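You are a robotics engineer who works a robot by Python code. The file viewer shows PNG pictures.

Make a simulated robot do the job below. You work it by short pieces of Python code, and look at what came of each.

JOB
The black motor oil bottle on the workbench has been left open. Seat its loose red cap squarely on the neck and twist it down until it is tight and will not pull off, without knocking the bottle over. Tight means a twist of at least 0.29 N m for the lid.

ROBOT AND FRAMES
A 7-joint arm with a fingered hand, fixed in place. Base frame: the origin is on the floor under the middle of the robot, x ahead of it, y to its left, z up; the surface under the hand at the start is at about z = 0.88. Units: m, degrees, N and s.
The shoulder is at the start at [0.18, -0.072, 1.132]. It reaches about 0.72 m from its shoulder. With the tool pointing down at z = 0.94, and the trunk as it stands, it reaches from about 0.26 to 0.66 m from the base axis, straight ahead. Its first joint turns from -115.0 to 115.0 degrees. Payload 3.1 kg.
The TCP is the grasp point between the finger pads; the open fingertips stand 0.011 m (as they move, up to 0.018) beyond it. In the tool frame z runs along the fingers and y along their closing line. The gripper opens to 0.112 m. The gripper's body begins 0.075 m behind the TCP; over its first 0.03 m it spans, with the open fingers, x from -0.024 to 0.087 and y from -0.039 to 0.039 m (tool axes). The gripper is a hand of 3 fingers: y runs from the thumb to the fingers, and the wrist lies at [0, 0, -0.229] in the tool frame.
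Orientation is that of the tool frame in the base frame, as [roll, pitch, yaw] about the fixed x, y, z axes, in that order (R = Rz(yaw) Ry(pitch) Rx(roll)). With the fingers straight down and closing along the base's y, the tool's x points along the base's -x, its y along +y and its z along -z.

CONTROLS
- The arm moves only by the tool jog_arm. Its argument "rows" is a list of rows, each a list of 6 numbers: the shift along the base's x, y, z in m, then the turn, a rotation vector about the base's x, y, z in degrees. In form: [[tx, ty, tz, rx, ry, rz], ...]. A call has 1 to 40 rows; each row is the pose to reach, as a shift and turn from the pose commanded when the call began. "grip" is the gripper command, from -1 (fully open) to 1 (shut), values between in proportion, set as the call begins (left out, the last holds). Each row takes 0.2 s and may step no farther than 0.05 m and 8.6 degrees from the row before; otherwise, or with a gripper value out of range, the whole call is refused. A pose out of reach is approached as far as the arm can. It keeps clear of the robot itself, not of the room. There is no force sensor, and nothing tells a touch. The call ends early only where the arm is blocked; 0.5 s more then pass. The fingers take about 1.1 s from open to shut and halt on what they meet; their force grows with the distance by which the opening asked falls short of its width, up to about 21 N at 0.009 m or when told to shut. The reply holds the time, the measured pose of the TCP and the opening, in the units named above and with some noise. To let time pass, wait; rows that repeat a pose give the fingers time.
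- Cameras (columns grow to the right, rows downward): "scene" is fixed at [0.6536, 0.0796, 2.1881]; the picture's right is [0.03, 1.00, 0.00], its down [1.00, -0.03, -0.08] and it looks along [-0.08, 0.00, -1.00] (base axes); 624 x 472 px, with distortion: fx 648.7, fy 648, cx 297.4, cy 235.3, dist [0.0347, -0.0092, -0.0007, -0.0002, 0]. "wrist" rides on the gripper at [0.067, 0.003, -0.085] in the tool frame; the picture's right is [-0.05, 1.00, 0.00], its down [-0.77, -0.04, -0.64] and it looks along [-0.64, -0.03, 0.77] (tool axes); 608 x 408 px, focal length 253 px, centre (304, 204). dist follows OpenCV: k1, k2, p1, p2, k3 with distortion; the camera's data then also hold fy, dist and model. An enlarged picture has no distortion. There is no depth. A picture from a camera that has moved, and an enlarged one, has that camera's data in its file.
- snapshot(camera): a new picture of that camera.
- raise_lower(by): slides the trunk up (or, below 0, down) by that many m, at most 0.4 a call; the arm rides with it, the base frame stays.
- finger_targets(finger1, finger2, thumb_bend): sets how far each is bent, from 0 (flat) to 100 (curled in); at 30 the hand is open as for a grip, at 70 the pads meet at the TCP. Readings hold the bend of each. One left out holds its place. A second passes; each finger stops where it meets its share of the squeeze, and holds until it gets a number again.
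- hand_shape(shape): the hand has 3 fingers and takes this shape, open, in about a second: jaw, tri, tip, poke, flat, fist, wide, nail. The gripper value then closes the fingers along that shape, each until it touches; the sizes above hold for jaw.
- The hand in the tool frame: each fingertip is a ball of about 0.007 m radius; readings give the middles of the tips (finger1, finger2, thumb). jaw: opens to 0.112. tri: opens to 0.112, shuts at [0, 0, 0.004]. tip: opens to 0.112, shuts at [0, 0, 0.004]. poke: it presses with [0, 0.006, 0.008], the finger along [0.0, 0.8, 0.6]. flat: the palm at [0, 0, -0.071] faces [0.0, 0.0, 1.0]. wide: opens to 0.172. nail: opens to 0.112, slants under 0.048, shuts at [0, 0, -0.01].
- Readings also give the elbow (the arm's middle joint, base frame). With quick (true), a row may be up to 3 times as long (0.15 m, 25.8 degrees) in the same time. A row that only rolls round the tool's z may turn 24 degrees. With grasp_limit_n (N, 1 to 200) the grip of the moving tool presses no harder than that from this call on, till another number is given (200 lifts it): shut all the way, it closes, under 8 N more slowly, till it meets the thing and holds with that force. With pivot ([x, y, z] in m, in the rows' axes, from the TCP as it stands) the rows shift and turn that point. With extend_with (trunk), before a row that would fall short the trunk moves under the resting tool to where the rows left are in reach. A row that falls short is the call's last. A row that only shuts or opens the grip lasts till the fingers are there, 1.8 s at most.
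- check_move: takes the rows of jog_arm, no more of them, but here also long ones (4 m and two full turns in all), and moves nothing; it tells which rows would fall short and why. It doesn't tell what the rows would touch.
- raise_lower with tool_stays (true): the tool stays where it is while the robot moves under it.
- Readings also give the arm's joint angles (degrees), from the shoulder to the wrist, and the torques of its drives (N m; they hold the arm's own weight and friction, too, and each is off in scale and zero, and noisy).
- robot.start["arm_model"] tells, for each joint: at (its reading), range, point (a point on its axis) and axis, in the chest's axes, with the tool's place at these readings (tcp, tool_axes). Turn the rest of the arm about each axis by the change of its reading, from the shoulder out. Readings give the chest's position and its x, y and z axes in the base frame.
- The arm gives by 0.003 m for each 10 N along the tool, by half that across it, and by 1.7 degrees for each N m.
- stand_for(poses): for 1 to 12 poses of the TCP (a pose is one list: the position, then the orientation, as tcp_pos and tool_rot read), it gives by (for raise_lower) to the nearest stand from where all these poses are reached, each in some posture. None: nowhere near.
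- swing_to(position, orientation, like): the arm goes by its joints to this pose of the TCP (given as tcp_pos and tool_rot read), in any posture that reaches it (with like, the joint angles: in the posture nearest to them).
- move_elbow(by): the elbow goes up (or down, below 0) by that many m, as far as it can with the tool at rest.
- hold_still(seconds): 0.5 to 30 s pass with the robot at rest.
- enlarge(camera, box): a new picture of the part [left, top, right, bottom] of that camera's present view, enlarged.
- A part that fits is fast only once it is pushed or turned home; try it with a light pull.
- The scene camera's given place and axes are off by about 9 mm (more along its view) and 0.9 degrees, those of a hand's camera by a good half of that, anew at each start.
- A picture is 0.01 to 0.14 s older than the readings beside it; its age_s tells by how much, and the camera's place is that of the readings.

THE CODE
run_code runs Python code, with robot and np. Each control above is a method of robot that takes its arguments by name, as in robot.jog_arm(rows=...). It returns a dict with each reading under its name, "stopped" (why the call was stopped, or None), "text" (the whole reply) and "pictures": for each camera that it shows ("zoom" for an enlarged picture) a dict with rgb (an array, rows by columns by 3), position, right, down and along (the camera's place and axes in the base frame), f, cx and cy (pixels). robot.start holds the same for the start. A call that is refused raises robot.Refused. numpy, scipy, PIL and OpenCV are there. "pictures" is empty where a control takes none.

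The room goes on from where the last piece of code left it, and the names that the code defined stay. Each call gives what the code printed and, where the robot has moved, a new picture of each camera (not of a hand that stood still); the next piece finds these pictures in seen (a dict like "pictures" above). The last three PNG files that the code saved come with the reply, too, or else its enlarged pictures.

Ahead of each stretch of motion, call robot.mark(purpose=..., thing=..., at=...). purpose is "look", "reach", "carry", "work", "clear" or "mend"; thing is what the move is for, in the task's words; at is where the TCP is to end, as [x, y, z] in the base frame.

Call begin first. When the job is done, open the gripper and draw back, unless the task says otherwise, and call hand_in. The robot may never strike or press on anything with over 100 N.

Request:
begin()

```text
The code runs in /workdir/runs/start0.
time_s: 0.0
tcp_pos: [0.3992, -0.0077, 1.2835]
tool_rot: [-179.8, -0.1, -179.8]
grip_width: 0.112
shape: jaw
bend: [30.0, 30.0, 30.0]
fingertips: [[0.0102, 0.0621, 0.0055], [-0.0101, 0.0616, 0.0042], [0.0, -0.0636, 0.0035]]
joint angles: [31.0, -47.3, 0.3, 64.9, 0.0, 114.8, -73.8]
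joint torques: [0.15, 0.03, -3.66, -2.84, 0.0, 0.06, 0.03]
elbow: [0.2123, -0.0633, 1.385]
trunk travel left (down, up): [-0.729, 0.261]
chest position: [0.0006, 0.0002, 1.152]
chest axes: [[1.0, 0.0004, -0.001], [-0.0004, 1.0, -0.0005], [0.001, 0.0005, 1.0]]
at 0 s; pictures: scene, wrist
```

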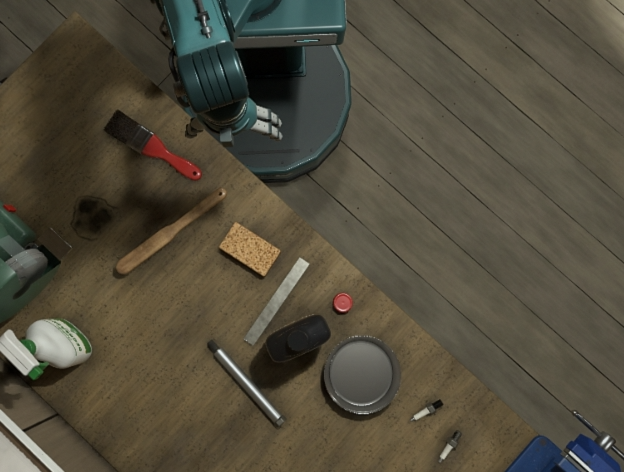

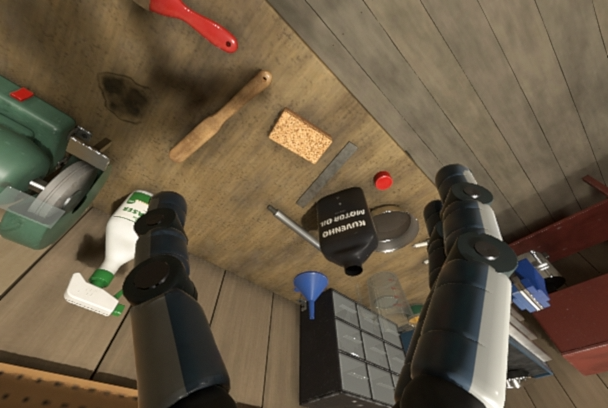

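```python
import json
from PIL import Image
print({k:(v if k!='pictures' else None) for k,v in robot.start.items()})
for c,p in robot.start['pictures'].items():
    print(c,{k:v for k,v in p.items() if k!='rgb'})
z1=robot.enlarge(camera='scene',box=[255,275,375,395])
z2=robot.enlarge(camera='wrist',box=[300,160,420,290])
for z in (z1,z2):
    print(z['text']); print({k:v for k,v in z['pictures']['zoom'].items() if k!='rgb'}, z['pictures']['zoom']['rgb'].shape)
```

```text
{'stopped': None, 'text': 'time_s: 0.0\ntcp_pos: [0.3992, -0.0077, 1.2835]\ntool_rot: [-179.8, -0.1, -179.8]\ngrip_width: 0.112\nshape: jaw\nbend: [30.0, 30.0, 30.0]\nfingertips: [[0.0102, 0.0621, 0.0055], [-0.0101, 0.0616, 0.0042], [0.0, -0.0636, 0.0035]]\njoint angles: [31.0, -47.3, 0.3, 64.9, 0.0, 114.8, -73.8]\njoint torques: [0.15, 0.03, -3.66, -2.84, 0.0, 0.06, 0.03]\nelbow: [0.2123, -0.0633, 1.385]\ntrunk travel left (down, up): [-0.729, 0.261]\nchest position: [0.0006, 0.0002, 1.152]\nchest axes: [[1.0, 0.0004, -0.001], [-0.0004, 1.0, -0.0005], [0.001, 0.0005, 1.0]]', 'time_s': 0.0, 'tcp_pos': [0.3992, -0.0077, 1.2835], 'tool_rot': [-179.8, -0.1, -179.8], 'grip_width': 0.112, 'shape': 'jaw', 'bend': [30.0, 30.0, 30.0], 'fingertips': [[0.0102, 0.0621, 0.0055], [-0.0101, 0.0616, 0.0042], [0.0, -0.0636, 0.0035]], 'joint angles': [31.0, -47.3, 0.3, 64.9, 0.0, 114.8, -73.8], 'joint torques': [0.15, 0.03, -3.66, -2.84, 0.0, 0.06, 0.03], 'elbow': [0.2123, -0.0633, 1.385], 'trunk travel left (down, up)': [-0.729, 0.261], 'chest position': [0.0006, 0.0002, 1.152], 'chest axes': [[1.0, 0.0004, -0.001], [-0.0004, 1.0, -0.0005], [0.001, 0.0005, 1.0]], 'pictures': None, 'arm_model': {'at': [31.03, -47.26, 0.34, 64.86, -0.01, 114.79, -73.77], 'range': [[-112.0, 112.0], [-135.0, 135.0], [-18.0, 155.0], [2.0,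 147.0], [-164.0, 164.0], [-115.0, 115.0], [-172.0, 172.0]], 'point': [[0.0589, -0.0005, -0.0998], [0.1788, -0.0728, -0.0197], [0.1788, -0.0728, 0.0003], [0.2119, -0.0632, 0.2356], [0.2618, -0.0487, 0.2965], [0.3964, -0.0095, 0.3614], [0.3965, -0.0095, 0.2914]], 'axis': [[0.001, 0.0005, -1.0], [0.001, 0.0005, -1.0], [-0.2795, 0.9601, 0.0002], [-0.2795, 0.9601, 0.0002], [0.8712, 0.2535, 0.4205], [-0.2795, 0.9602, 0.0001], [0.0012, 0.0005, -1.0]], 'slides': [False, False, False, False, False, False, False], 'tcp': [0.3966, -0.0094, 0.1327], 'tool_axes': [[-1.0, 0.0, -0.0012], [0.0, 1.0, 0.0005], [0.0012, 0.0005, -1.0]]}}
scene {'position': array([0.6536, 0.0796, 2.1881]), 'right': array([0.0265, 0.9996, 0.    ]), 'down': array([ 0.9964, -0.0264, -0.0801]), 'along': array([-0.0801,  0.0021, -0.9968]), 'f': 648.7, 'cx': 297.4, 'cy': 235.3, 'fy': 648.0, 'dist': array([ 0.0347, -0.0092, -0.0007, -0.0002,  0.    ]), 'model': 'radial', 'age_s': 0.122}
wrist {'position': array([ 0.3325, -0.0045,  1.3683]), 'right': array([4.560e-02, 9.989e-01, 5.000e-04]), 'down': array([ 0.7704, -0.0355,  0.6366]), 'along': array([ 0.6359, -0.0287, -0.7712]), 'f': 253.0, 'cx': 304.0, 'cy': 204.0, 'age_s': 0.125}
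3.93 times; it has an f, cx and cy of its own
{'position': array([0.6536, 0.0796, 2.1881]), 'right': array([0.0265, 0.9996, 0.    ]), 'down': array([ 0.9964, -0.0264, -0.0801]), 'along': array([-0.0801,  0.0021, -0.9968]), 'f': 2549.9, 'cx': 242.7, 'cy': -156.3, 'age_s': 0.122} (471, 624, 3)
3.14 times; it has an f, cx and cy of its own
{'position': array([ 0.3325, -0.0045,  1.3683]), 'right': array([4.560e-02, 9.989e-01, 5.000e-04]), 'down': array([ 0.7704, -0.0355,  0.6366]), 'along': array([ 0.6359, -0.0287, -0.7712]), 'f': 794.1, 'cx': 128.2, 'cy': 138.1, 'age_s': 0.125} (408, 608, 3)
at 0 s; pictures: 002_zoom.png, 003_zoom.png
```

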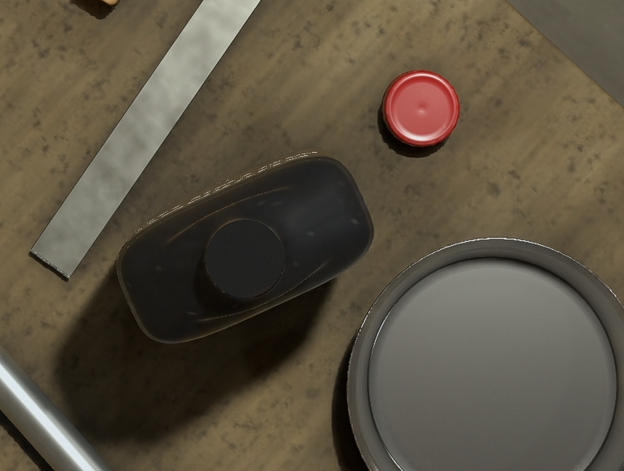

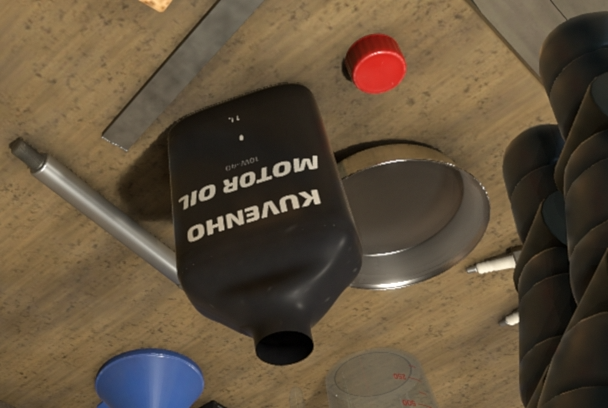

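```python
from scipy.spatial.transform import Rotation as Rot
import cv2
def ray(p,u,v):
    x=(u-p['cx'])/p['f']; y=(v-p['cy'])/p.get('fy',p['f'])
    if 'dist' in p:
        K=np.array([[p['f'],0,p['cx']],[0,p['fy'],p['cy']],[0,0,1]])
        x,y=cv2.undistortPoints(np.array([[[u,v]]],float),K,np.array(p['dist']))[0,0]
    d=p['along']+x*p['right']+y*p['down']
    return np.array(p['position']),d/np.linalg.norm(d)
def tri(rays):
    A=np.zeros((3,3));b=np.zeros(3)
    for o,d in rays:
        M=np.eye(3)-np.outer(d,d);A+=M;b+=M@o
    x=np.linalg.solve(A,b)
    return x,[float(np.linalg.norm((np.eye(3)-np.outer(d,d))@(x-o))) for o,d in rays]
def onz(p,u,v,z):
    o,d=ray(p,u,v); return o+d*(z-o[2])/d[2]
def proj(p,X):
    d=np.array(X)-p['position']; return np.array([p['cx']+p['f']*(d@p['right'])/(d@p['along']),p['cy']+p['f']*(d@p['down'])/(d@p['along'])])
S=z1['pictures']['zoom'];W=z2['pictures']['zoom']
np.set_printoptions(precision=4,suppress=True)
print('cap',tri([ray(S,421,108),ray(W,381,72)]))
print('neck',tri([ray(S,245,258),ray(W,284,348)]))
print('ruler corner',tri([ray(S,29,254),ray(W,102,136)]),tri([ray(S,68,279),ray(W,128,151)]))
a=robot.enlarge(camera='wrist',box=[350,160,418,205])['pictures']['zoom']
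b=robot.enlarge(camera='wrist',box=[315,235,400,290])['pictures']['zoom']
c=robot.enlarge(camera='scene',box=[260,285,364,363])['pictures']['zoom']
```

```text
cap (array([0.6861, 0.171 , 0.8716]), [0.0007128210458080723, 0.0007128210458081304])
neck (array([0.7444, 0.0752, 1.0752]), [0.003021550426303371, 0.0030215504263034383])
ruler corner (array([ 0.7572, -0.0401,  0.8487]), [0.00573486221359676, 0.005734862213596763]) (array([ 0.7703, -0.0192,  0.854 ]), [0.005228532898826622, 0.0052285328988266305])
at 0 s; pictures: 004_zoom.png, 005_zoom.png, 006_zoom.png
```

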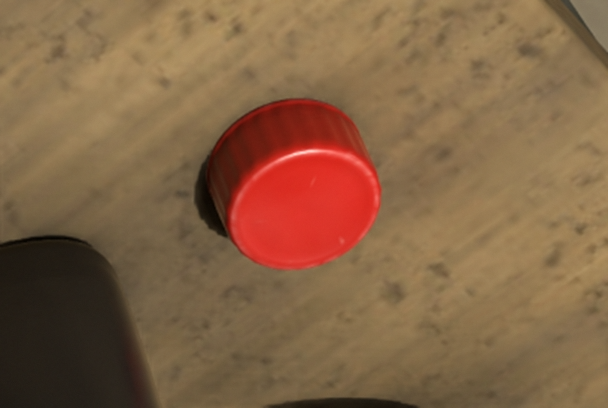

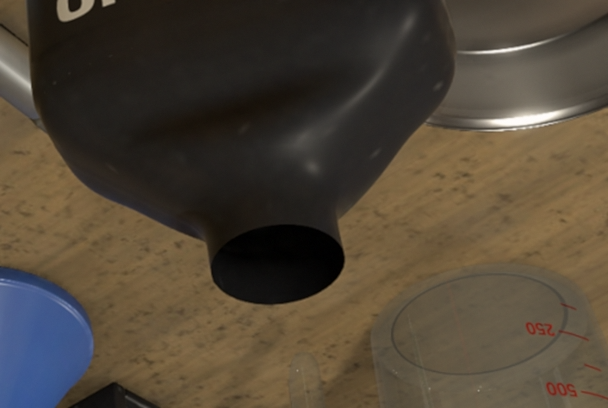

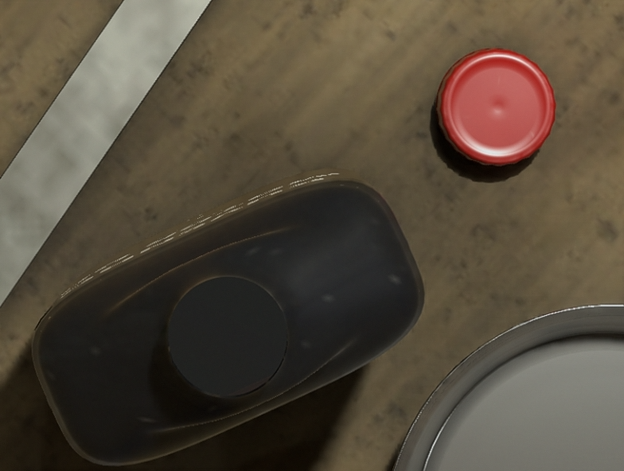

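```python
for i in range(4):
    s=robot.snapshot(camera='wrist')
    p=s['pictures']['wrist']
    print(s.keys() if i==0 else '', p['position'],p['along'],p['right'],p['age_s'])
print(s['text'])
AM=robot.start['arm_model']
def fk(q,chest=np.array([0,0,1.152])):
    R=np.eye(3);t=np.zeros(3);P=[];A=[]
    for i in range(7):
        a=np.array(AM['axis'][i]);a/=np.linalg.norm(a);p=np.array(AM['point'][i])
        P.append(R@p+t+chest);A.append(R@a)
        Ri=Rot.from_rotvec(a*np.radians(q[i]-AM['at'][i])).as_matrix()
        t=R@(p-Ri@p)+t;R=R@Ri
    return R@np.array(AM['tcp'])+t+chest,R@np.array(AM['tool_axes']).T,np.array(P),np.array(A)
x,R,P,A=fk(robot.start['joint angles']);print(x,R)
for q4 in (2,5,10,20):
    for q3 in (80,90):
        x,R,P,A=fk([0,0,q3,q4,0,60,0]);print(q3,q4,P[1],P[2],P[3],P[5])
def toolR(az,t):
    # fingers lean t deg from straight down toward azimuth az; closing line level
    R0=np.array([[-1,0,0],[0,1,0],[0,0,-1.]])
    return Rot.from_euler('z',az,degrees=True).as_matrix()@Rot.from_euler('y',-t,degrees=True).as_matrix()@R0
print(toolR(0,30))
def pose6(p,R): return [float(v) for v in p]+[float(v) for v in Rot.from_matrix(R).as_euler('xyz',degrees=True)]
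for t in (0,20,30,40):
    for az in (-45,0,55):
        r=robot.stand_for(poses=[pose6([0.72,0.07,1.10],toolR(az,t))]);print(t,az,r['text'])
```

```text
dict_keys(['stopped', 'text', 'taken', 'pictures']) [ 0.3325 -0.0045  1.3683] [ 0.6359 -0.0287 -0.7712] [0.0456 0.9989 0.0005] 0.125
 [ 0.3325 -0.0045  1.3683] [ 0.6359 -0.0287 -0.7712] [0.0456 0.9989 0.0005] 0.125
 [ 0.3325 -0.0045  1.3683] [ 0.6359 -0.0287 -0.7712] [0.0456 0.9989 0.0005] 0.125
 [ 0.3325 -0.0045  1.3683] [ 0.6359 -0.0287 -0.7712] [0.0456 0.9989 0.0005] 0.125
taken
[ 0.3964 -0.0091  1.2847] [[-1.     -0.0018  0.001 ]
 [-0.0018  1.      0.0006]
 [-0.001   0.0006 -1.    ]]
80 2 [ 0.1989 -0.0006  1.1324] [ 0.1989 -0.0006  1.1524] [ 0.4365 -0.0006  1.1607] [ 0.6569 -0.0006  1.2255]
90 2 [ 0.1989 -0.0006  1.1324] [ 0.1989 -0.0006  1.1524] [ 0.4344 -0.0006  1.1193] [ 0.6626 -0.0006  1.1449]
80 5 [ 0.1989 -0.0006  1.1324] [ 0.1989 -0.0006  1.1524] [ 0.4365 -0.0006  1.1607] [ 0.66   -0.0006  1.2139]
90 5 [ 0.1989 -0.0006  1.1324] [ 0.1989 -0.0006  1.1524] [ 0.4344 -0.0006  1.1193] [ 0.6636 -0.0006  1.1329]
80 10 [ 0.1989 -0.0006  1.1324] [ 0.1989 -0.0006  1.1524] [ 0.4365 -0.0006  1.1607] [ 0.6638 -0.0006  1.1942]
90 10 [ 0.1989 -0.0006  1.1324] [ 0.1989 -0.0006  1.1524] [ 0.4344 -0.0006  1.1193] [ 0.664  -0.0006  1.1129]
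80 20 [ 0.1989 -0.0006  1.1324] [ 0.1989 -0.0006  1.1524] [ 0.4365 -0.0006  1.1607] [ 0.6661 -0.0006  1.1543]
90 20 [ 0.1989 -0.0006  1.1324] [ 0.1989 -0.0006  1.1524] [ 0.4344 -0.0006  1.1193] [ 0.6594 -0.0005  1.0731]
[[-0.866  0.     0.5  ]
 [ 0.     1.     0.   ]
 [-0.5    0.    -0.866]]
0 -45 by: None
0 0 by: None
0 55 by: None
20 -45 by: None
20 0 by: None
20 55 by: None
30 -45 by: None
30 0 by: 0.1
30 55 by: None
40 -45 by: None
40 0 by: 0.1
40 55 by: 0.1
at 0 s; pictures: scene, wrist
```

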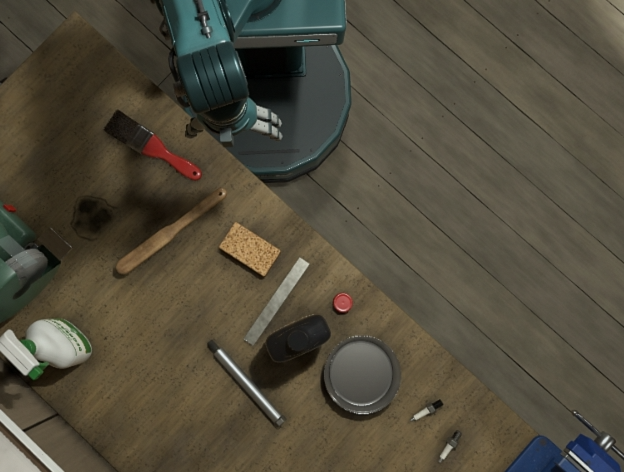

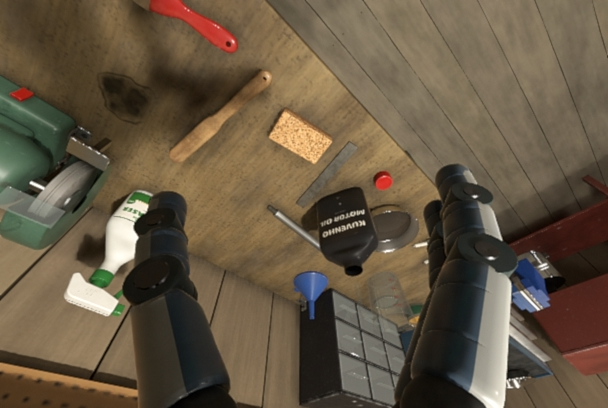

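```python
def mosaic(cam,box,k=3):
    # undistorted, k times enlarged picture of box, from tiles
    Wd,Ht=(624,472) if cam=='scene' else (608,408)
    tw,th=int(Wd/k),int(Ht/k)
    tiles=[]
    xs=list(range(box[0],box[2]-tw,tw-8))+[max(0,box[2]-tw)]
    ys=list(range(box[1],box[3]-th,th-8))+[max(0,box[3]-th)]
    for x in xs:
        for y in ys:
            tiles.append(robot.enlarge(camera=cam,box=[x,y,x+tw,y+th])['pictures']['zoom'])
    f0=(648.7 if cam=='scene' else 253.0);cx0,cy0=((297.4,235.3) if cam=='scene' else (304,204))
    f=f0*k;cx=(cx0-box[0])*k;cy=(cy0-box[1])*k
    out=np.zeros(((box[3]-box[1])*k,(box[2]-box[0])*k,3),np.uint8)
    for t in tiles:
        s=f/t['f'];M=np.array([[s,0,cx-s*t['cx']],[0,s,cy-s*t['cy']]])
        w=cv2.warpAffine(t['rgb'],M,out.shape[1::-1],flags=cv2.INTER_LINEAR)
        m=cv2.warpAffine(np.full(t['rgb'].shape[:2],255,np.uint8),M,out.shape[1::-1])==255
        out[m]=w[m]
    p={k_:tiles[0][k_] for k_ in ('position','right','down','along')};p.update(rgb=out,f=f,cx=cx,cy=cy)
    return p
S0=mosaic('scene',[0,0,624,472],3)
W0=mosaic('wrist',[0,0,608,408],3)
def ortho(p,z,xr,yr,res):
    xs=np.arange(xr[0],xr[1],res);ys=np.arange(yr[0],yr[1],res)
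    X,Y=np.meshgrid(xs,ys,indexing='ij')
    d=np.stack([X,Y,np.full_like(X,z)],-1)-p['position']
    zz=d@p['along']
    u=p['cx']+p['f']*(d@p['right'])/zz;v=p['cy']+p['f']*(d@p['down'])/zz
    u[zz<0.01]=-1e4
    return cv2.remap(p['rgb'],u.astype(np.float32),v.astype(np.float32),cv2.INTER_LINEAR)
oa=ortho(S0,0.88,(0.15,1.0),(-0.45,0.45),0.001);ob=ortho(W0,0.88,(0.15,1.0),(-0.45,0.45),0.001)
Image.fromarray(np.hstack([oa,ob])).save('ortho.png')
Image.fromarray(W0['rgb']).save('w0.png')
```

```text
at 0 s; pictures: ortho.png, w0.png
```

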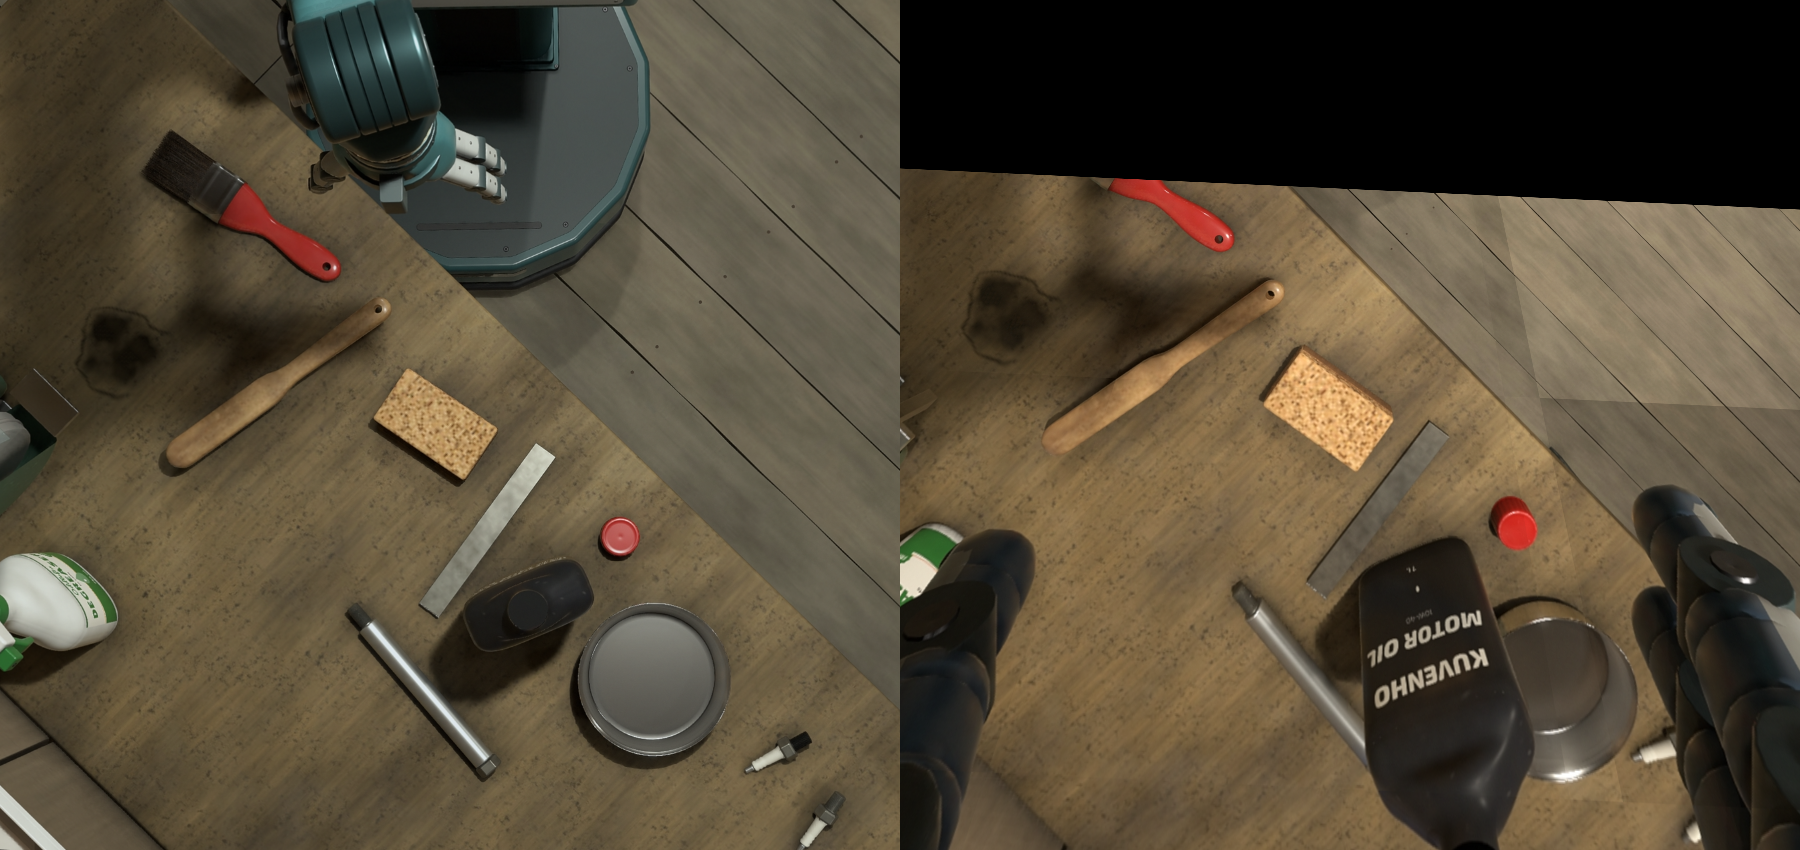

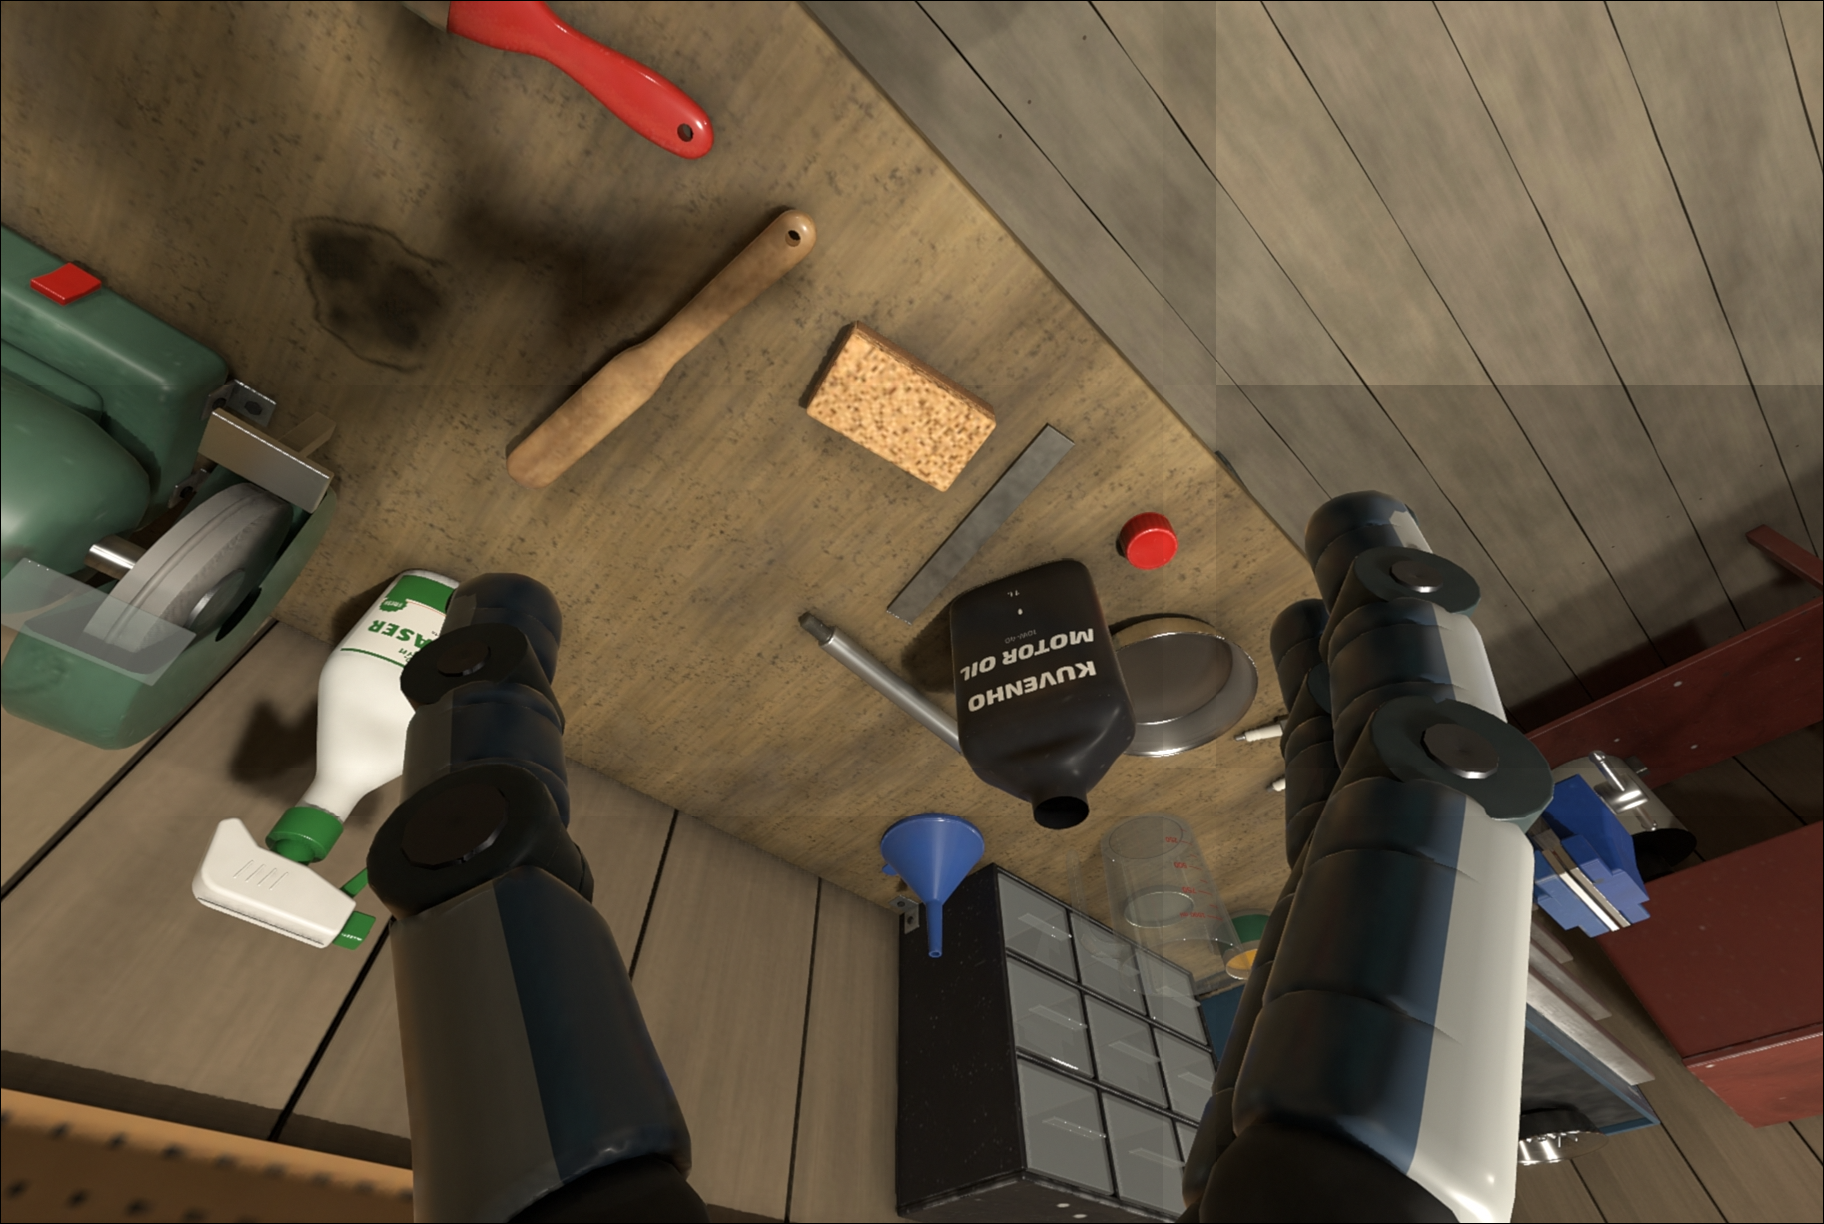

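```python
from scipy.optimize import least_squares
def hp(im):
    g=cv2.cvtColor(im,cv2.COLOR_RGB2GRAY).astype(np.float32)
    g=np.log(g+8)
    return cv2.GaussianBlur(g,(0,0),1.0)-cv2.GaussianBlur(g,(0,0),5)
def woodmask(im):
    f=cv2.GaussianBlur(im,(0,0),2).astype(float)+1
    r,g,b=f[...,0],f[...,1],f[...,2]
    return (r/g>1.08)&(r/g<1.33)&(g/b>1.28)&(g/b<1.85)&(r>45)&(r<185)
def match(pa,pb,z,xr,yr,res=0.001,half=18,srch=40,step=16,thr=0.55):
    oa=ortho(pa,z,xr,yr,res);ob=ortho(pb,z,xr,yr,res)
    ha,hb=hp(oa),hp(ob);ma,mb=woodmask(oa),woodmask(ob)
    out=[]
    for i in range(half+srch,oa.shape[0]-half-srch,step):
        for j in range(half+srch,oa.shape[1]-half-srch,step):
            if mb[i-half-4:i+half+5,j-half-4:j+half+5].mean()<0.99: continue
            r=cv2.matchTemplate(ha[i-half-srch:i+half+srch+1,j-half-srch:j+half+srch+1],hb[i-half:i+half+1,j-half:j+half+1],cv2.TM_CCOEFF_NORMED)
            k=np.unravel_index(r.argmax(),r.shape)
            if r[k]<thr or min(k)==0 or max(k)==2*srch: continue
            di=0.5*(r[k[0]-1,k[1]]-r[k[0]+1,k[1]])/(r[k[0]-1,k[1]]-2*r[k]+r[k[0]+1,k[1]])
            dj=0.5*(r[k[0],k[1]-1]-r[k[0],k[1]+1])/(r[k[0],k[1]-1]-2*r[k]+r[k[0],k[1]+1])
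            Xa=[xr[0]+(i+k[0]+di-srch)*res,yr[0]+(j+k[1]+dj-srch)*res,z];Xb=[xr[0]+i*res,yr[0]+j*res,z]
            out.append(np.r_[proj(pa,Xa),proj(pb,Xb)])
    return np.array(out)
m0=match(S0,W0,0.88,(0.25,1.0),(-0.45,0.4));print(len(m0))
def corr(p,e):
    # e: shift (camera axes) and turn (rad, camera axes)
    C=np.array([p['right'],p['down'],p['along']]).T
    U,_,Vt=np.linalg.svd(C);C=U@Vt
    C2=C@Rot.from_rotvec(e[3:6]).as_matrix()
    q=dict(p);q.update(position=p['position']+C@e[:3],right=C2[:,0],down=C2[:,1],along=C2[:,2]);return q
def onzN(p,uv,z):
    d=p['along']+((uv[:,0]-p['cx'])/p['f'])[:,None]*p['right']+((uv[:,1]-p['cy'])/p['f'])[:,None]*p['down']
    return p['position']+d*((z-p['position'][2])/d[:,2])[:,None]
def res0(x):
    es,ew,z=x[:6],x[6:12],x[12]
    r=(onzN(corr(S0,es),m0[:,:2],z)-onzN(corr(W0,ew),m0[:,2:],z))[:,:2].ravel()/0.0004
    return np.r_[r,es[:3]/[0.005,0.005,0.009],es[3:]/0.009,ew[:3]/0.003,ew[3:]/0.005,(z-0.88)/0.005]
o=least_squares(res0,np.r_[np.zeros(12),0.88],loss='soft_l1');x=o.x;print(x,np.median(np.abs(o.fun))*0.4,'mm')
print('sd',np.sqrt(np.diag(np.linalg.inv(o.jac.T@o.jac))))
es,ew,zb=x[:6],x[6:12],x[12]
print('cap',tri([ray(corr(c,es),497,106),ray(corr(a,ew),304,209)]))
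print('neck',tri([ray(corr(c,es),228,336),ray(corr(b,ew),277.5,264)]))
```

```text
533
[-0.054  -0.1551  0.5112  0.0126 -0.0043  0.0208  0.0023  0.0008  0.0025
  0.0014  0.0057 -0.0007  1.1774] 0.03969979775868965 mm
sd [0.0085 0.0193 0.0668 0.0025 0.003  0.0059 0.0042 0.0032 0.0044 0.0007
 0.0039 0.0046 0.0381]
cap (array([0.4635, 0.0627, 1.1857]), [5.842612784255733e-05, 5.8426127842522646e-05])
neck (array([0.4862, 0.0272, 1.2591]), [7.393685091807844e-05, 7.393685091803294e-05])
at 0 s; pictures: none, as the robot has not moved
```

```python
def projN(p,X):
    d=X-p['position'];zz=d@p['along']
    return np.stack([p['cx']+p['f']*(d@p['right'])/zz,p['cy']+p['f']*(d@p['down'])/zz],-1)
def rob(r): return np.sign(r)*np.sqrt(2*(np.sqrt(1+r*r)-1))
def res0(x):
    es,ew,z=x[:6],x[6:12],x[12]
    r=(projN(corr(S0,es),onzN(corr(W0,ew),m0[:,2:],z))-m0[:,:2]).ravel()/0.6
    return np.r_[rob(r),es[:3]/[0.005,0.005,0.009],es[3:]/0.009,ew[:3]/0.003,ew[3:]/0.005,(z-0.88)/0.005]
o=least_squares(res0,np.r_[np.zeros(12),0.88]);x=o.x;print(x,np.median(np.abs(o.fun))*0.6,'px')
print('sd',np.sqrt(np.diag(np.linalg.inv(o.jac.T@o.jac))))
es,ew,zb=x[:6],x[6:12],x[12]
print('cap',tri([ray(corr(c,es),497,106),ray(corr(a,ew),304,209)]))
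print('neck',tri([ray(corr(c,es),228,336),ray(corr(b,ew),277.5,264)]))
cc=corr(c,es)
for uv in [(33,345),(60,297),(335,178),(385,205),(424,300),(400,343),(105,465),(65,438)]:
    print(uv,onz(cc,*uv,zb+0.15))
```

```text
[-0.0001 -0.0073 -0.0088  0.0123 -0.0034  0.0196  0.0001  0.001   0.0028
  0.0013  0.0066 -0.0014  0.8811] 0.1471822945396511 px
sd [0.003  0.003  0.0069 0.001  0.0012 0.0042 0.0026 0.0026 0.0026 0.0003
 0.0027 0.0033 0.0039]
cap (array([0.6646, 0.1627, 0.9025]), [0.0001266934987091492, 0.0001266934987091873])
neck (array([0.723 , 0.0714, 1.0906]), [0.0001361536068783374, 0.00013615360687835342])
(33, 345) [0.727  0.0133 1.0311]
(60, 297) [0.7133 0.0218 1.0311]
(335, 178) [0.682  0.1051 1.0311]
(385, 205) [0.6906 0.1196 1.0311]
(424, 300) [0.7191 0.1297 1.0311]
(400, 343) [0.7314 0.122  1.0311]
(105, 465) [0.7631 0.0331 1.0311]
(65, 438) [0.7546 0.0216 1.0311]
at 0 s; pictures: none, as the robot has not moved
```

```python
from scipy.spatial.transform import Slerp
def Rof(r): return Rot.from_euler('xyz',r['tool_rot'],degrees=True).as_matrix()
cmd={'p':np.array(robot.start['tcp_pos']),'R':Rof(robot.start)}
log=[]
def rows_of(poses):
    return [[float(v) for v in np.r_[p-cmd['p'],Rot.from_matrix(R@cmd['R'].T).as_rotvec(degrees=True)]] for p,R in poses]
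def ease(n):
    s=np.arange(1,n+1)/n; return 0.35*s+0.65*(0.5-0.5*np.cos(np.pi*s))
def line(p1,R1,n,p0=None,R0=None):
    p0=cmd['p'] if p0 is None else p0;R0=cmd['R'] if R0 is None else R0
    sl=Slerp([0,1],Rot.from_matrix([R0,R1]))
    return [(p0+(p1-p0)*s,sl(min(s,1.0)).as_matrix()) for s in ease(n)]
def go(poses,**kw):
    r=robot.jog_arm(rows=rows_of(poses),**kw)
    cmd['p'],cmd['R']=np.array(poses[-1][0]),np.array(poses[-1][1])
    log.append(r);rep(r);return r
def rep(r):
    print('t',r['time_s'],'stopped',r['stopped'],'tcp',r['tcp_pos'],'err mm',(np.array(r['tcp_pos'])-cmd['p'])*1000,'rot err',Rot.from_matrix(Rof(r)@cmd['R'].T).as_rotvec(degrees=True))
    print('  w',r['grip_width'],'bend',r['bend'],'tips',r['fingertips']);print('  q',r['joint angles'],'tau',r['joint torques'])
Rg=toolR(-8,30)
G=np.array([0.6646,0.1627,0.895])
P1=G-0.12*Rg[:,2]
path=line(P1,Rg,13)
print(robot.check_move(rows=rows_of(path+[(G-0.01*Rg[:,2],Rg)]))['text'])
robot.mark(purpose='reach',thing='red cap',at=[float(v) for v in G-0.01*Rg[:,2]])
r1=go(path,grip=-0.15)
print(r1['text'])
```

```text
every row is in reach
fingertips at the last pose, as now bent (base frame): [[0.661, 0.225, 0.895], [0.678, 0.222, 0.905], [0.652, 0.1, 0.9]]
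t 3.1 stopped None tcp [0.6034, 0.1685, 0.999] err mm [-1.7839 -2.5504  0.077 ] rot err [ 0.1857  0.0746 -0.1002]
  w 0.0638 bend [47.0, 47.0, 47.0] tips [[0.0097, 0.0377, 0.0041], [-0.0098, 0.0381, 0.0037], [-0.0007, -0.0396, 0.0039]]
  q [16.8, -54.1, 38.4, 90.9, -38.5, 34.8, -15.4] tau [0.07, -0.11, -8.4, -3.54, -0.25, -0.14, 0.03]
time_s: 3.1
tcp_pos: [0.6034, 0.1685, 0.999]
tool_rot: [179.8, 29.9, 171.8]
grip_width: 0.0638
shape: jaw
bend: [47.0, 47.0, 47.0]
fingertips: [[0.0097, 0.0377, 0.0041], [-0.0098, 0.0381, 0.0037], [-0.0007, -0.0396, 0.0039]]
joint angles: [16.8, -54.1, 38.4, 90.9, -38.5, 34.8, -15.4]
joint torques: [0.07, -0.11, -8.4, -3.54, -0.25, -0.14, 0.03]
elbow: [0.3314, 0.0634, 1.3165]
joints allow a turn about the tool's z of: [190.0, -150.0]
trunk travel left (down, up): [-0.729, 0.261]
chest position: [0.0016, 0.0022, 1.1517]
chest axes: [[1.0, 0.0, -0.0018], [0.0, 1.0, -0.0015], [0.0018, 0.0015, 1.0]]
at 3 s; pictures: scene, wrist
```

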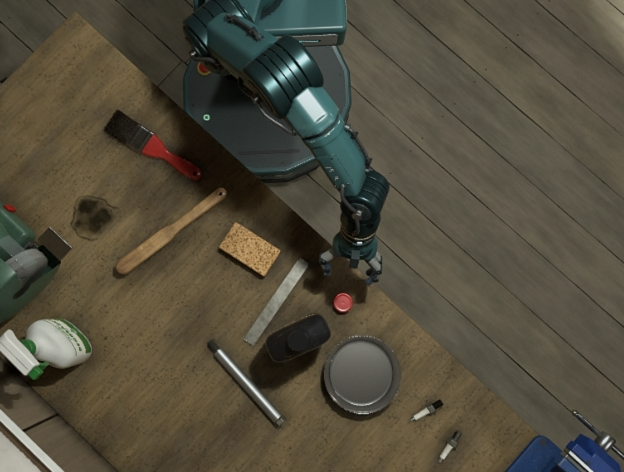

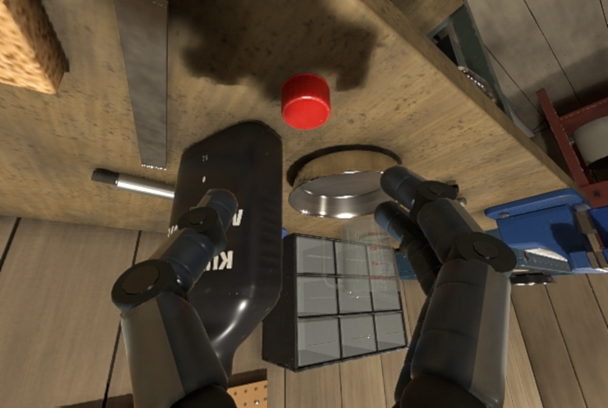

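```python
W1=mosaic('wrist',[0,0,608,408],3)
S1=mosaic('scene',[200,180,460,420],4)
def fkb(r):
    x,R,P,A=fk(r['joint angles'],np.zeros(3));C=np.array(r['chest axes']).T
    return np.array(r['chest position'])+C@x,C@R
for r in (robot.start,r1):
    x_,R_=fkb(r);print(x_-r['tcp_pos'],Rot.from_matrix(R_@Rof(r).T).as_rotvec(degrees=True))
for r,Wv in ((robot.start,W0),(r1,W1)):
    print(Rof(r).T@(Wv['position']-r['tcp_pos']),Rof(r).T@Wv['along'],Rof(r).T@Wv['right'])
def matchc(pa,ea,pb,eb,z,xr,yr,**kw):
    return match(corr(pa,ea),corr(pb,eb),z,xr,yr,**kw)
m1=matchc(S0,es,W1,ew,zb,(0.52,0.95),(-0.15,0.40),res=0.0006,half=20,srch=25,step=14,thr=0.5);print(len(m1))
a1=robot.enlarge(camera='wrist',box=[255,65,357,133])['pictures']['zoom']
Image.fromarray(W1['rgb']).save('w1.png');Image.fromarray(a1['rgb']).save('a1.png');Image.fromarray(S1['rgb']).save('s1.png')
```

```text
[-0.0021 -0.001   0.0008] [ 0.2062 -0.0987 -0.0731]
[-0.0019  0.0005 -0.0001] [-0.0739 -0.0813 -0.1216]
[ 0.0668  0.0031 -0.0847] [-0.6371 -0.0282  0.7702] [-0.0491  0.9987 -0.0041]
[ 0.0671  0.0038 -0.0852] [-0.6361 -0.0304  0.771 ] [-0.0471  0.9989  0.0006]
384
at 3 s; pictures: w1.png, a1.png, s1.png
```

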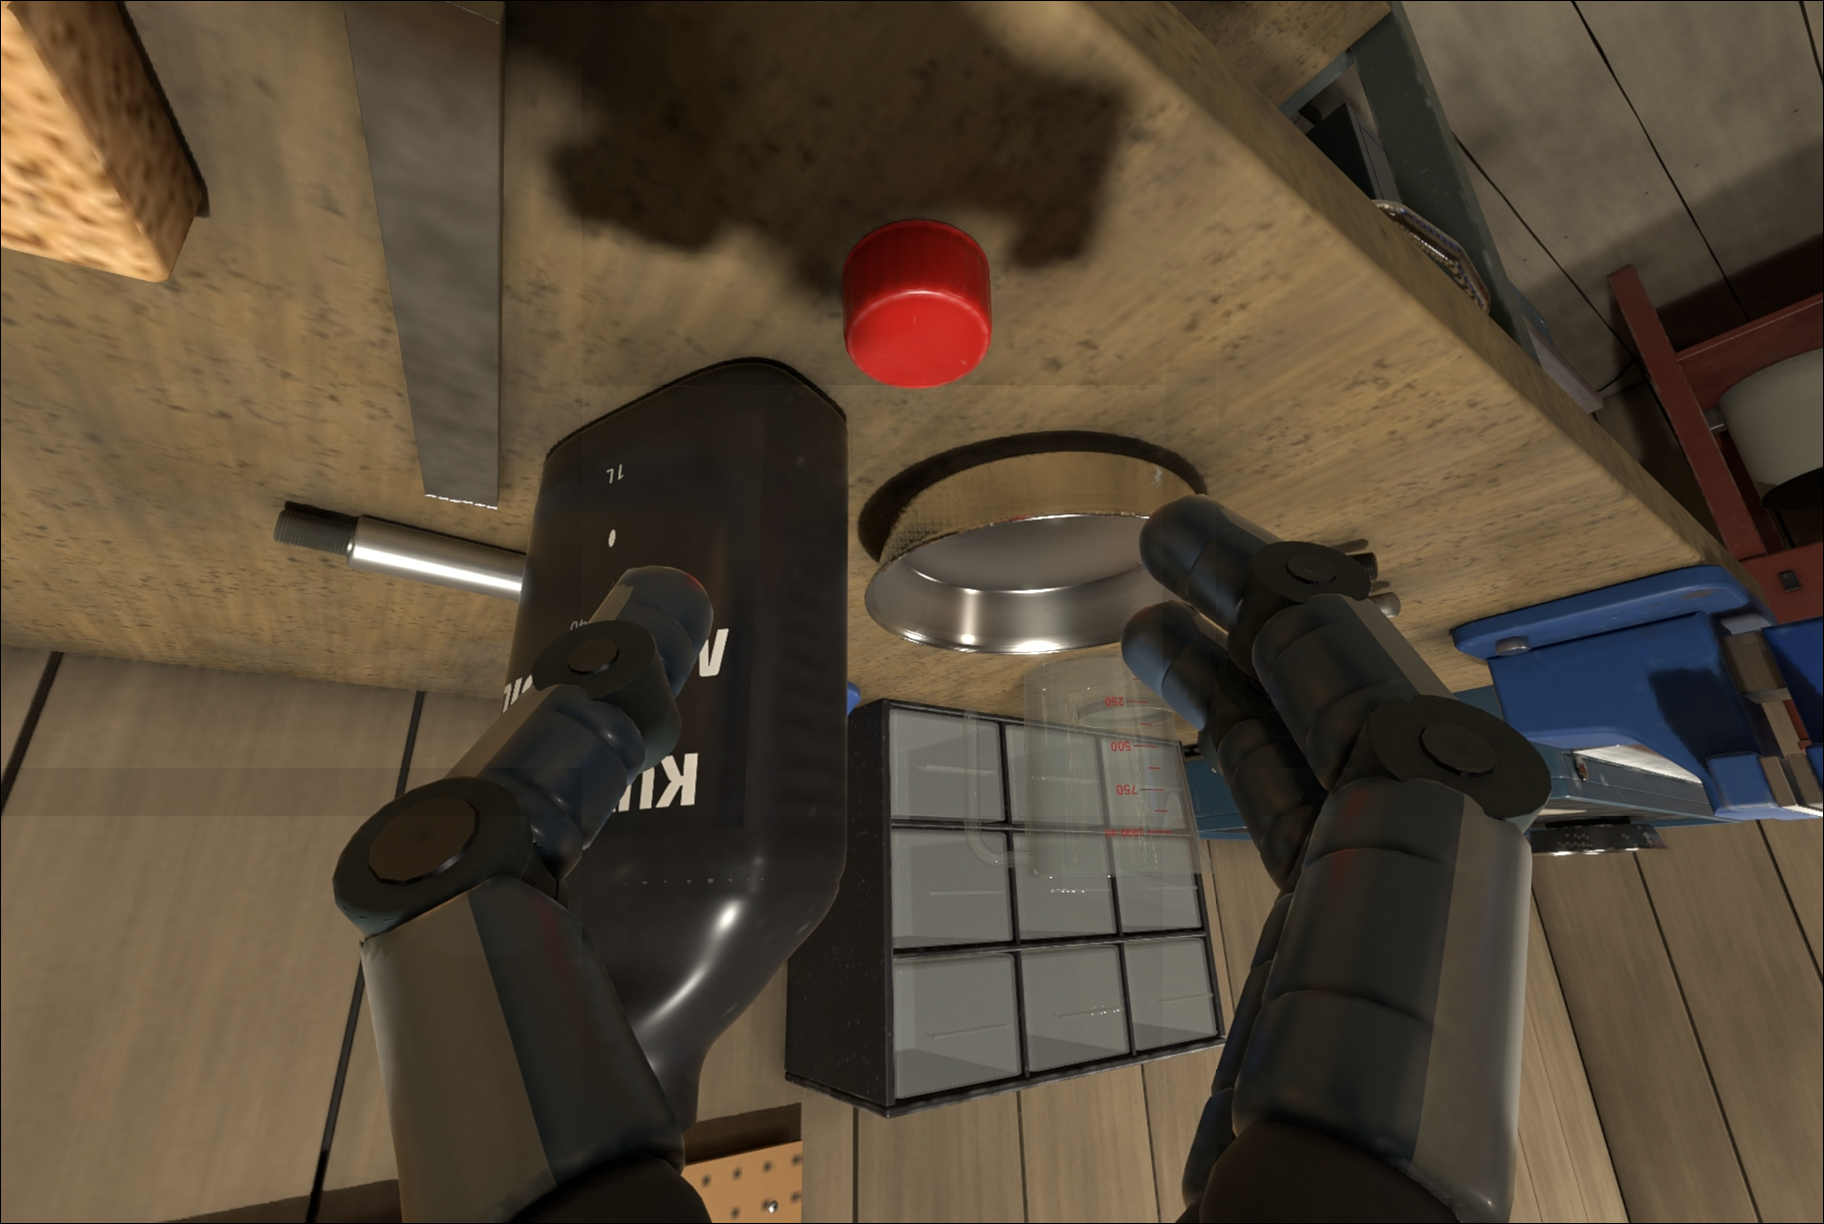

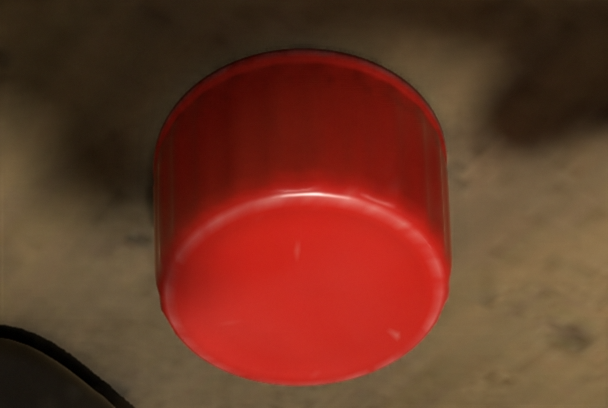

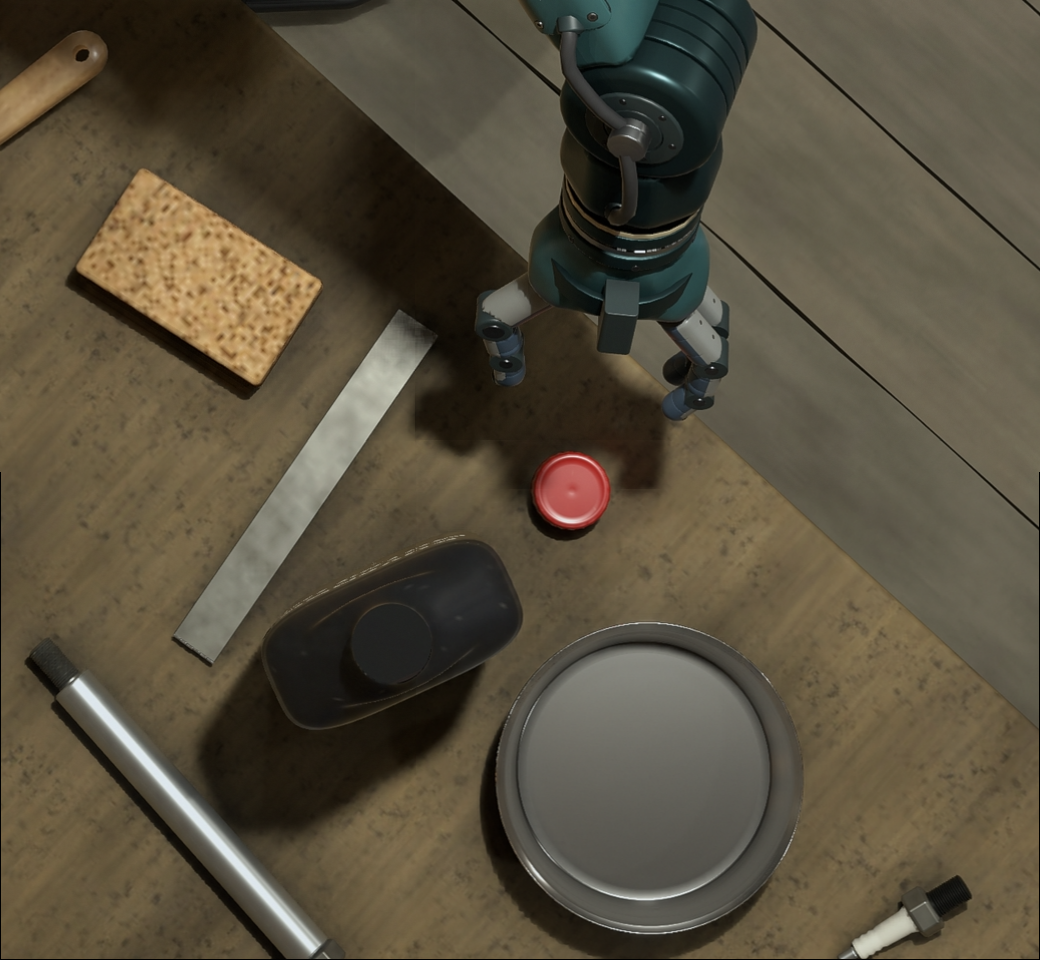

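```python
views=[(W0,m0),(W1,m1)]
def resB(x):
    es,ew,z=x[:6],x[6:12],x[12];out=[]
    Sc=corr(S0,es)
    for i,(Wv,m) in enumerate(views):
        e=x[13+6*i:19+6*i]
        out.append(rob((projN(Sc,onzN(corr(Wv,ew+e),m[:,2:],z))-m[:,:2]).ravel()/0.6))
        out.append(np.r_[e[:3]/0.0003,e[3:]/0.001])
    return np.r_[np.concatenate(out),es[:3]/[0.005,0.005,0.009],es[3:]/0.009,ew[:3]/0.003,ew[3:]/0.005,(z-0.88)/0.005]
o=least_squares(resB,np.r_[x[:13],np.zeros(12)]);xB=o.x;print(xB,np.median(np.abs(o.fun))*0.6,'px')
print('sd',np.sqrt(np.diag(np.linalg.inv(o.jac.T@o.jac)))[:13])
es,ew,zb=xB[:6],xB[6:12],xB[12]
def redmask(im):
    f=im.astype(float)+1
    m=((f[...,0]/f[...,1]>1.75)&(f[...,0]>35)).astype(np.uint8)
    m=cv2.morphologyEx(m,cv2.MORPH_CLOSE,np.ones((5,5),np.uint8))
    return m
def outline(im):
    cs,_=cv2.findContours(redmask(im),cv2.RETR_EXTERNAL,cv2.CHAIN_APPROX_NONE)
    return max(cs,key=cv2.contourArea)[:,0,:].astype(float)
TH=np.linspace(0,2*np.pi,120,endpoint=False)
def cylpts(cx,cy,z0,z1,r,ax=(0,0),fil=0.0015):
    Rr=Rot.from_rotvec([ax[0],ax[1],0]).as_matrix();P=[]
    for (rr,h) in [(r,0),(r,z1-z0-fil),(r-0.293*fil,z1-z0-0.293*fil),(r-fil,z1-z0)]:
        P.append(np.stack([rr*np.cos(TH),rr*np.sin(TH),np.full_like(TH,h)],-1))
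    return np.concatenate(P)@Rr.T+[cx,cy,z0]
DIRS=np.stack([np.cos(np.linspace(0,2*np.pi,48,endpoint=False)),np.sin(np.linspace(0,2*np.pi,48,endpoint=False))],-1)
def sup(pts): return (pts@DIRS.T).max(0)
obs=[(corr(a1,ew+xB[19:25]),outline(a1['rgb'])),(corr(a,ew+xB[13:19]),outline(a['rgb'])),(corr(c,es),outline(c['rgb']))]
def rc(v): return np.concatenate([sup(projN(p,cylpts(*v)))-sup(ol)-0.5 for p,ol in obs])
o=least_squares(rc,[0.6646,0.1627,zb,0.9025,0.0195],x_scale=0.001);capfit=o.x;print('cap',capfit,np.abs(o.fun).reshape(3,-1).mean(1),'bench',zb)
print('neck',tri([ray(corr(c,es),228,336),ray(corr(b,ew+xB[13:19]),277.5,264)]))
im=W1['rgb'].copy();Wc=corr(W1,ew)
for tp in r1['fingertips']:
    X=np.array(r1['tcp_pos'])+Rof(r1)@np.array(tp);uv=proj(Wc,X);rr=Wc['f']*0.007/((X-Wc['position'])@Wc['along'])
    print(uv,rr);cv2.circle(im,(int(uv[0]),int(uv[1])),int(rr),(0,255,0),1)
Image.fromarray(im[400:850,500:1400]).resize((1800,900)).save('tips.png')
```

```text
[-0.0011 -0.0106 -0.0091  0.0132 -0.0026  0.0154 -0.0007  0.0005 -0.0013
  0.0006  0.0091 -0.0046  0.8857  0.0001  0.0001 -0.      0.0007  0.0005
  0.     -0.0001 -0.0001 -0.     -0.0007 -0.0002 -0.0002] 0.12348914927152835 px
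sd [0.0027 0.0018 0.0022 0.0009 0.0011 0.0019 0.0025 0.002  0.0014 0.0007
 0.0016 0.0013 0.0021]
cap [0.66   0.1632 0.8858 0.907  0.0194] [0.8911 0.5884 0.5377] bench 0.8856510431702685
neck (array([0.7186, 0.0723, 1.0943]), [2.0783274965213942e-05, 2.0783274965214552e-05])
[1173.1139  510.8331] 50.1273214254697
[1153.7002  619.3561] 44.99674544971366
[643.3312 588.3239] 46.56548859269599
at 3 s; pictures: tips.png
```

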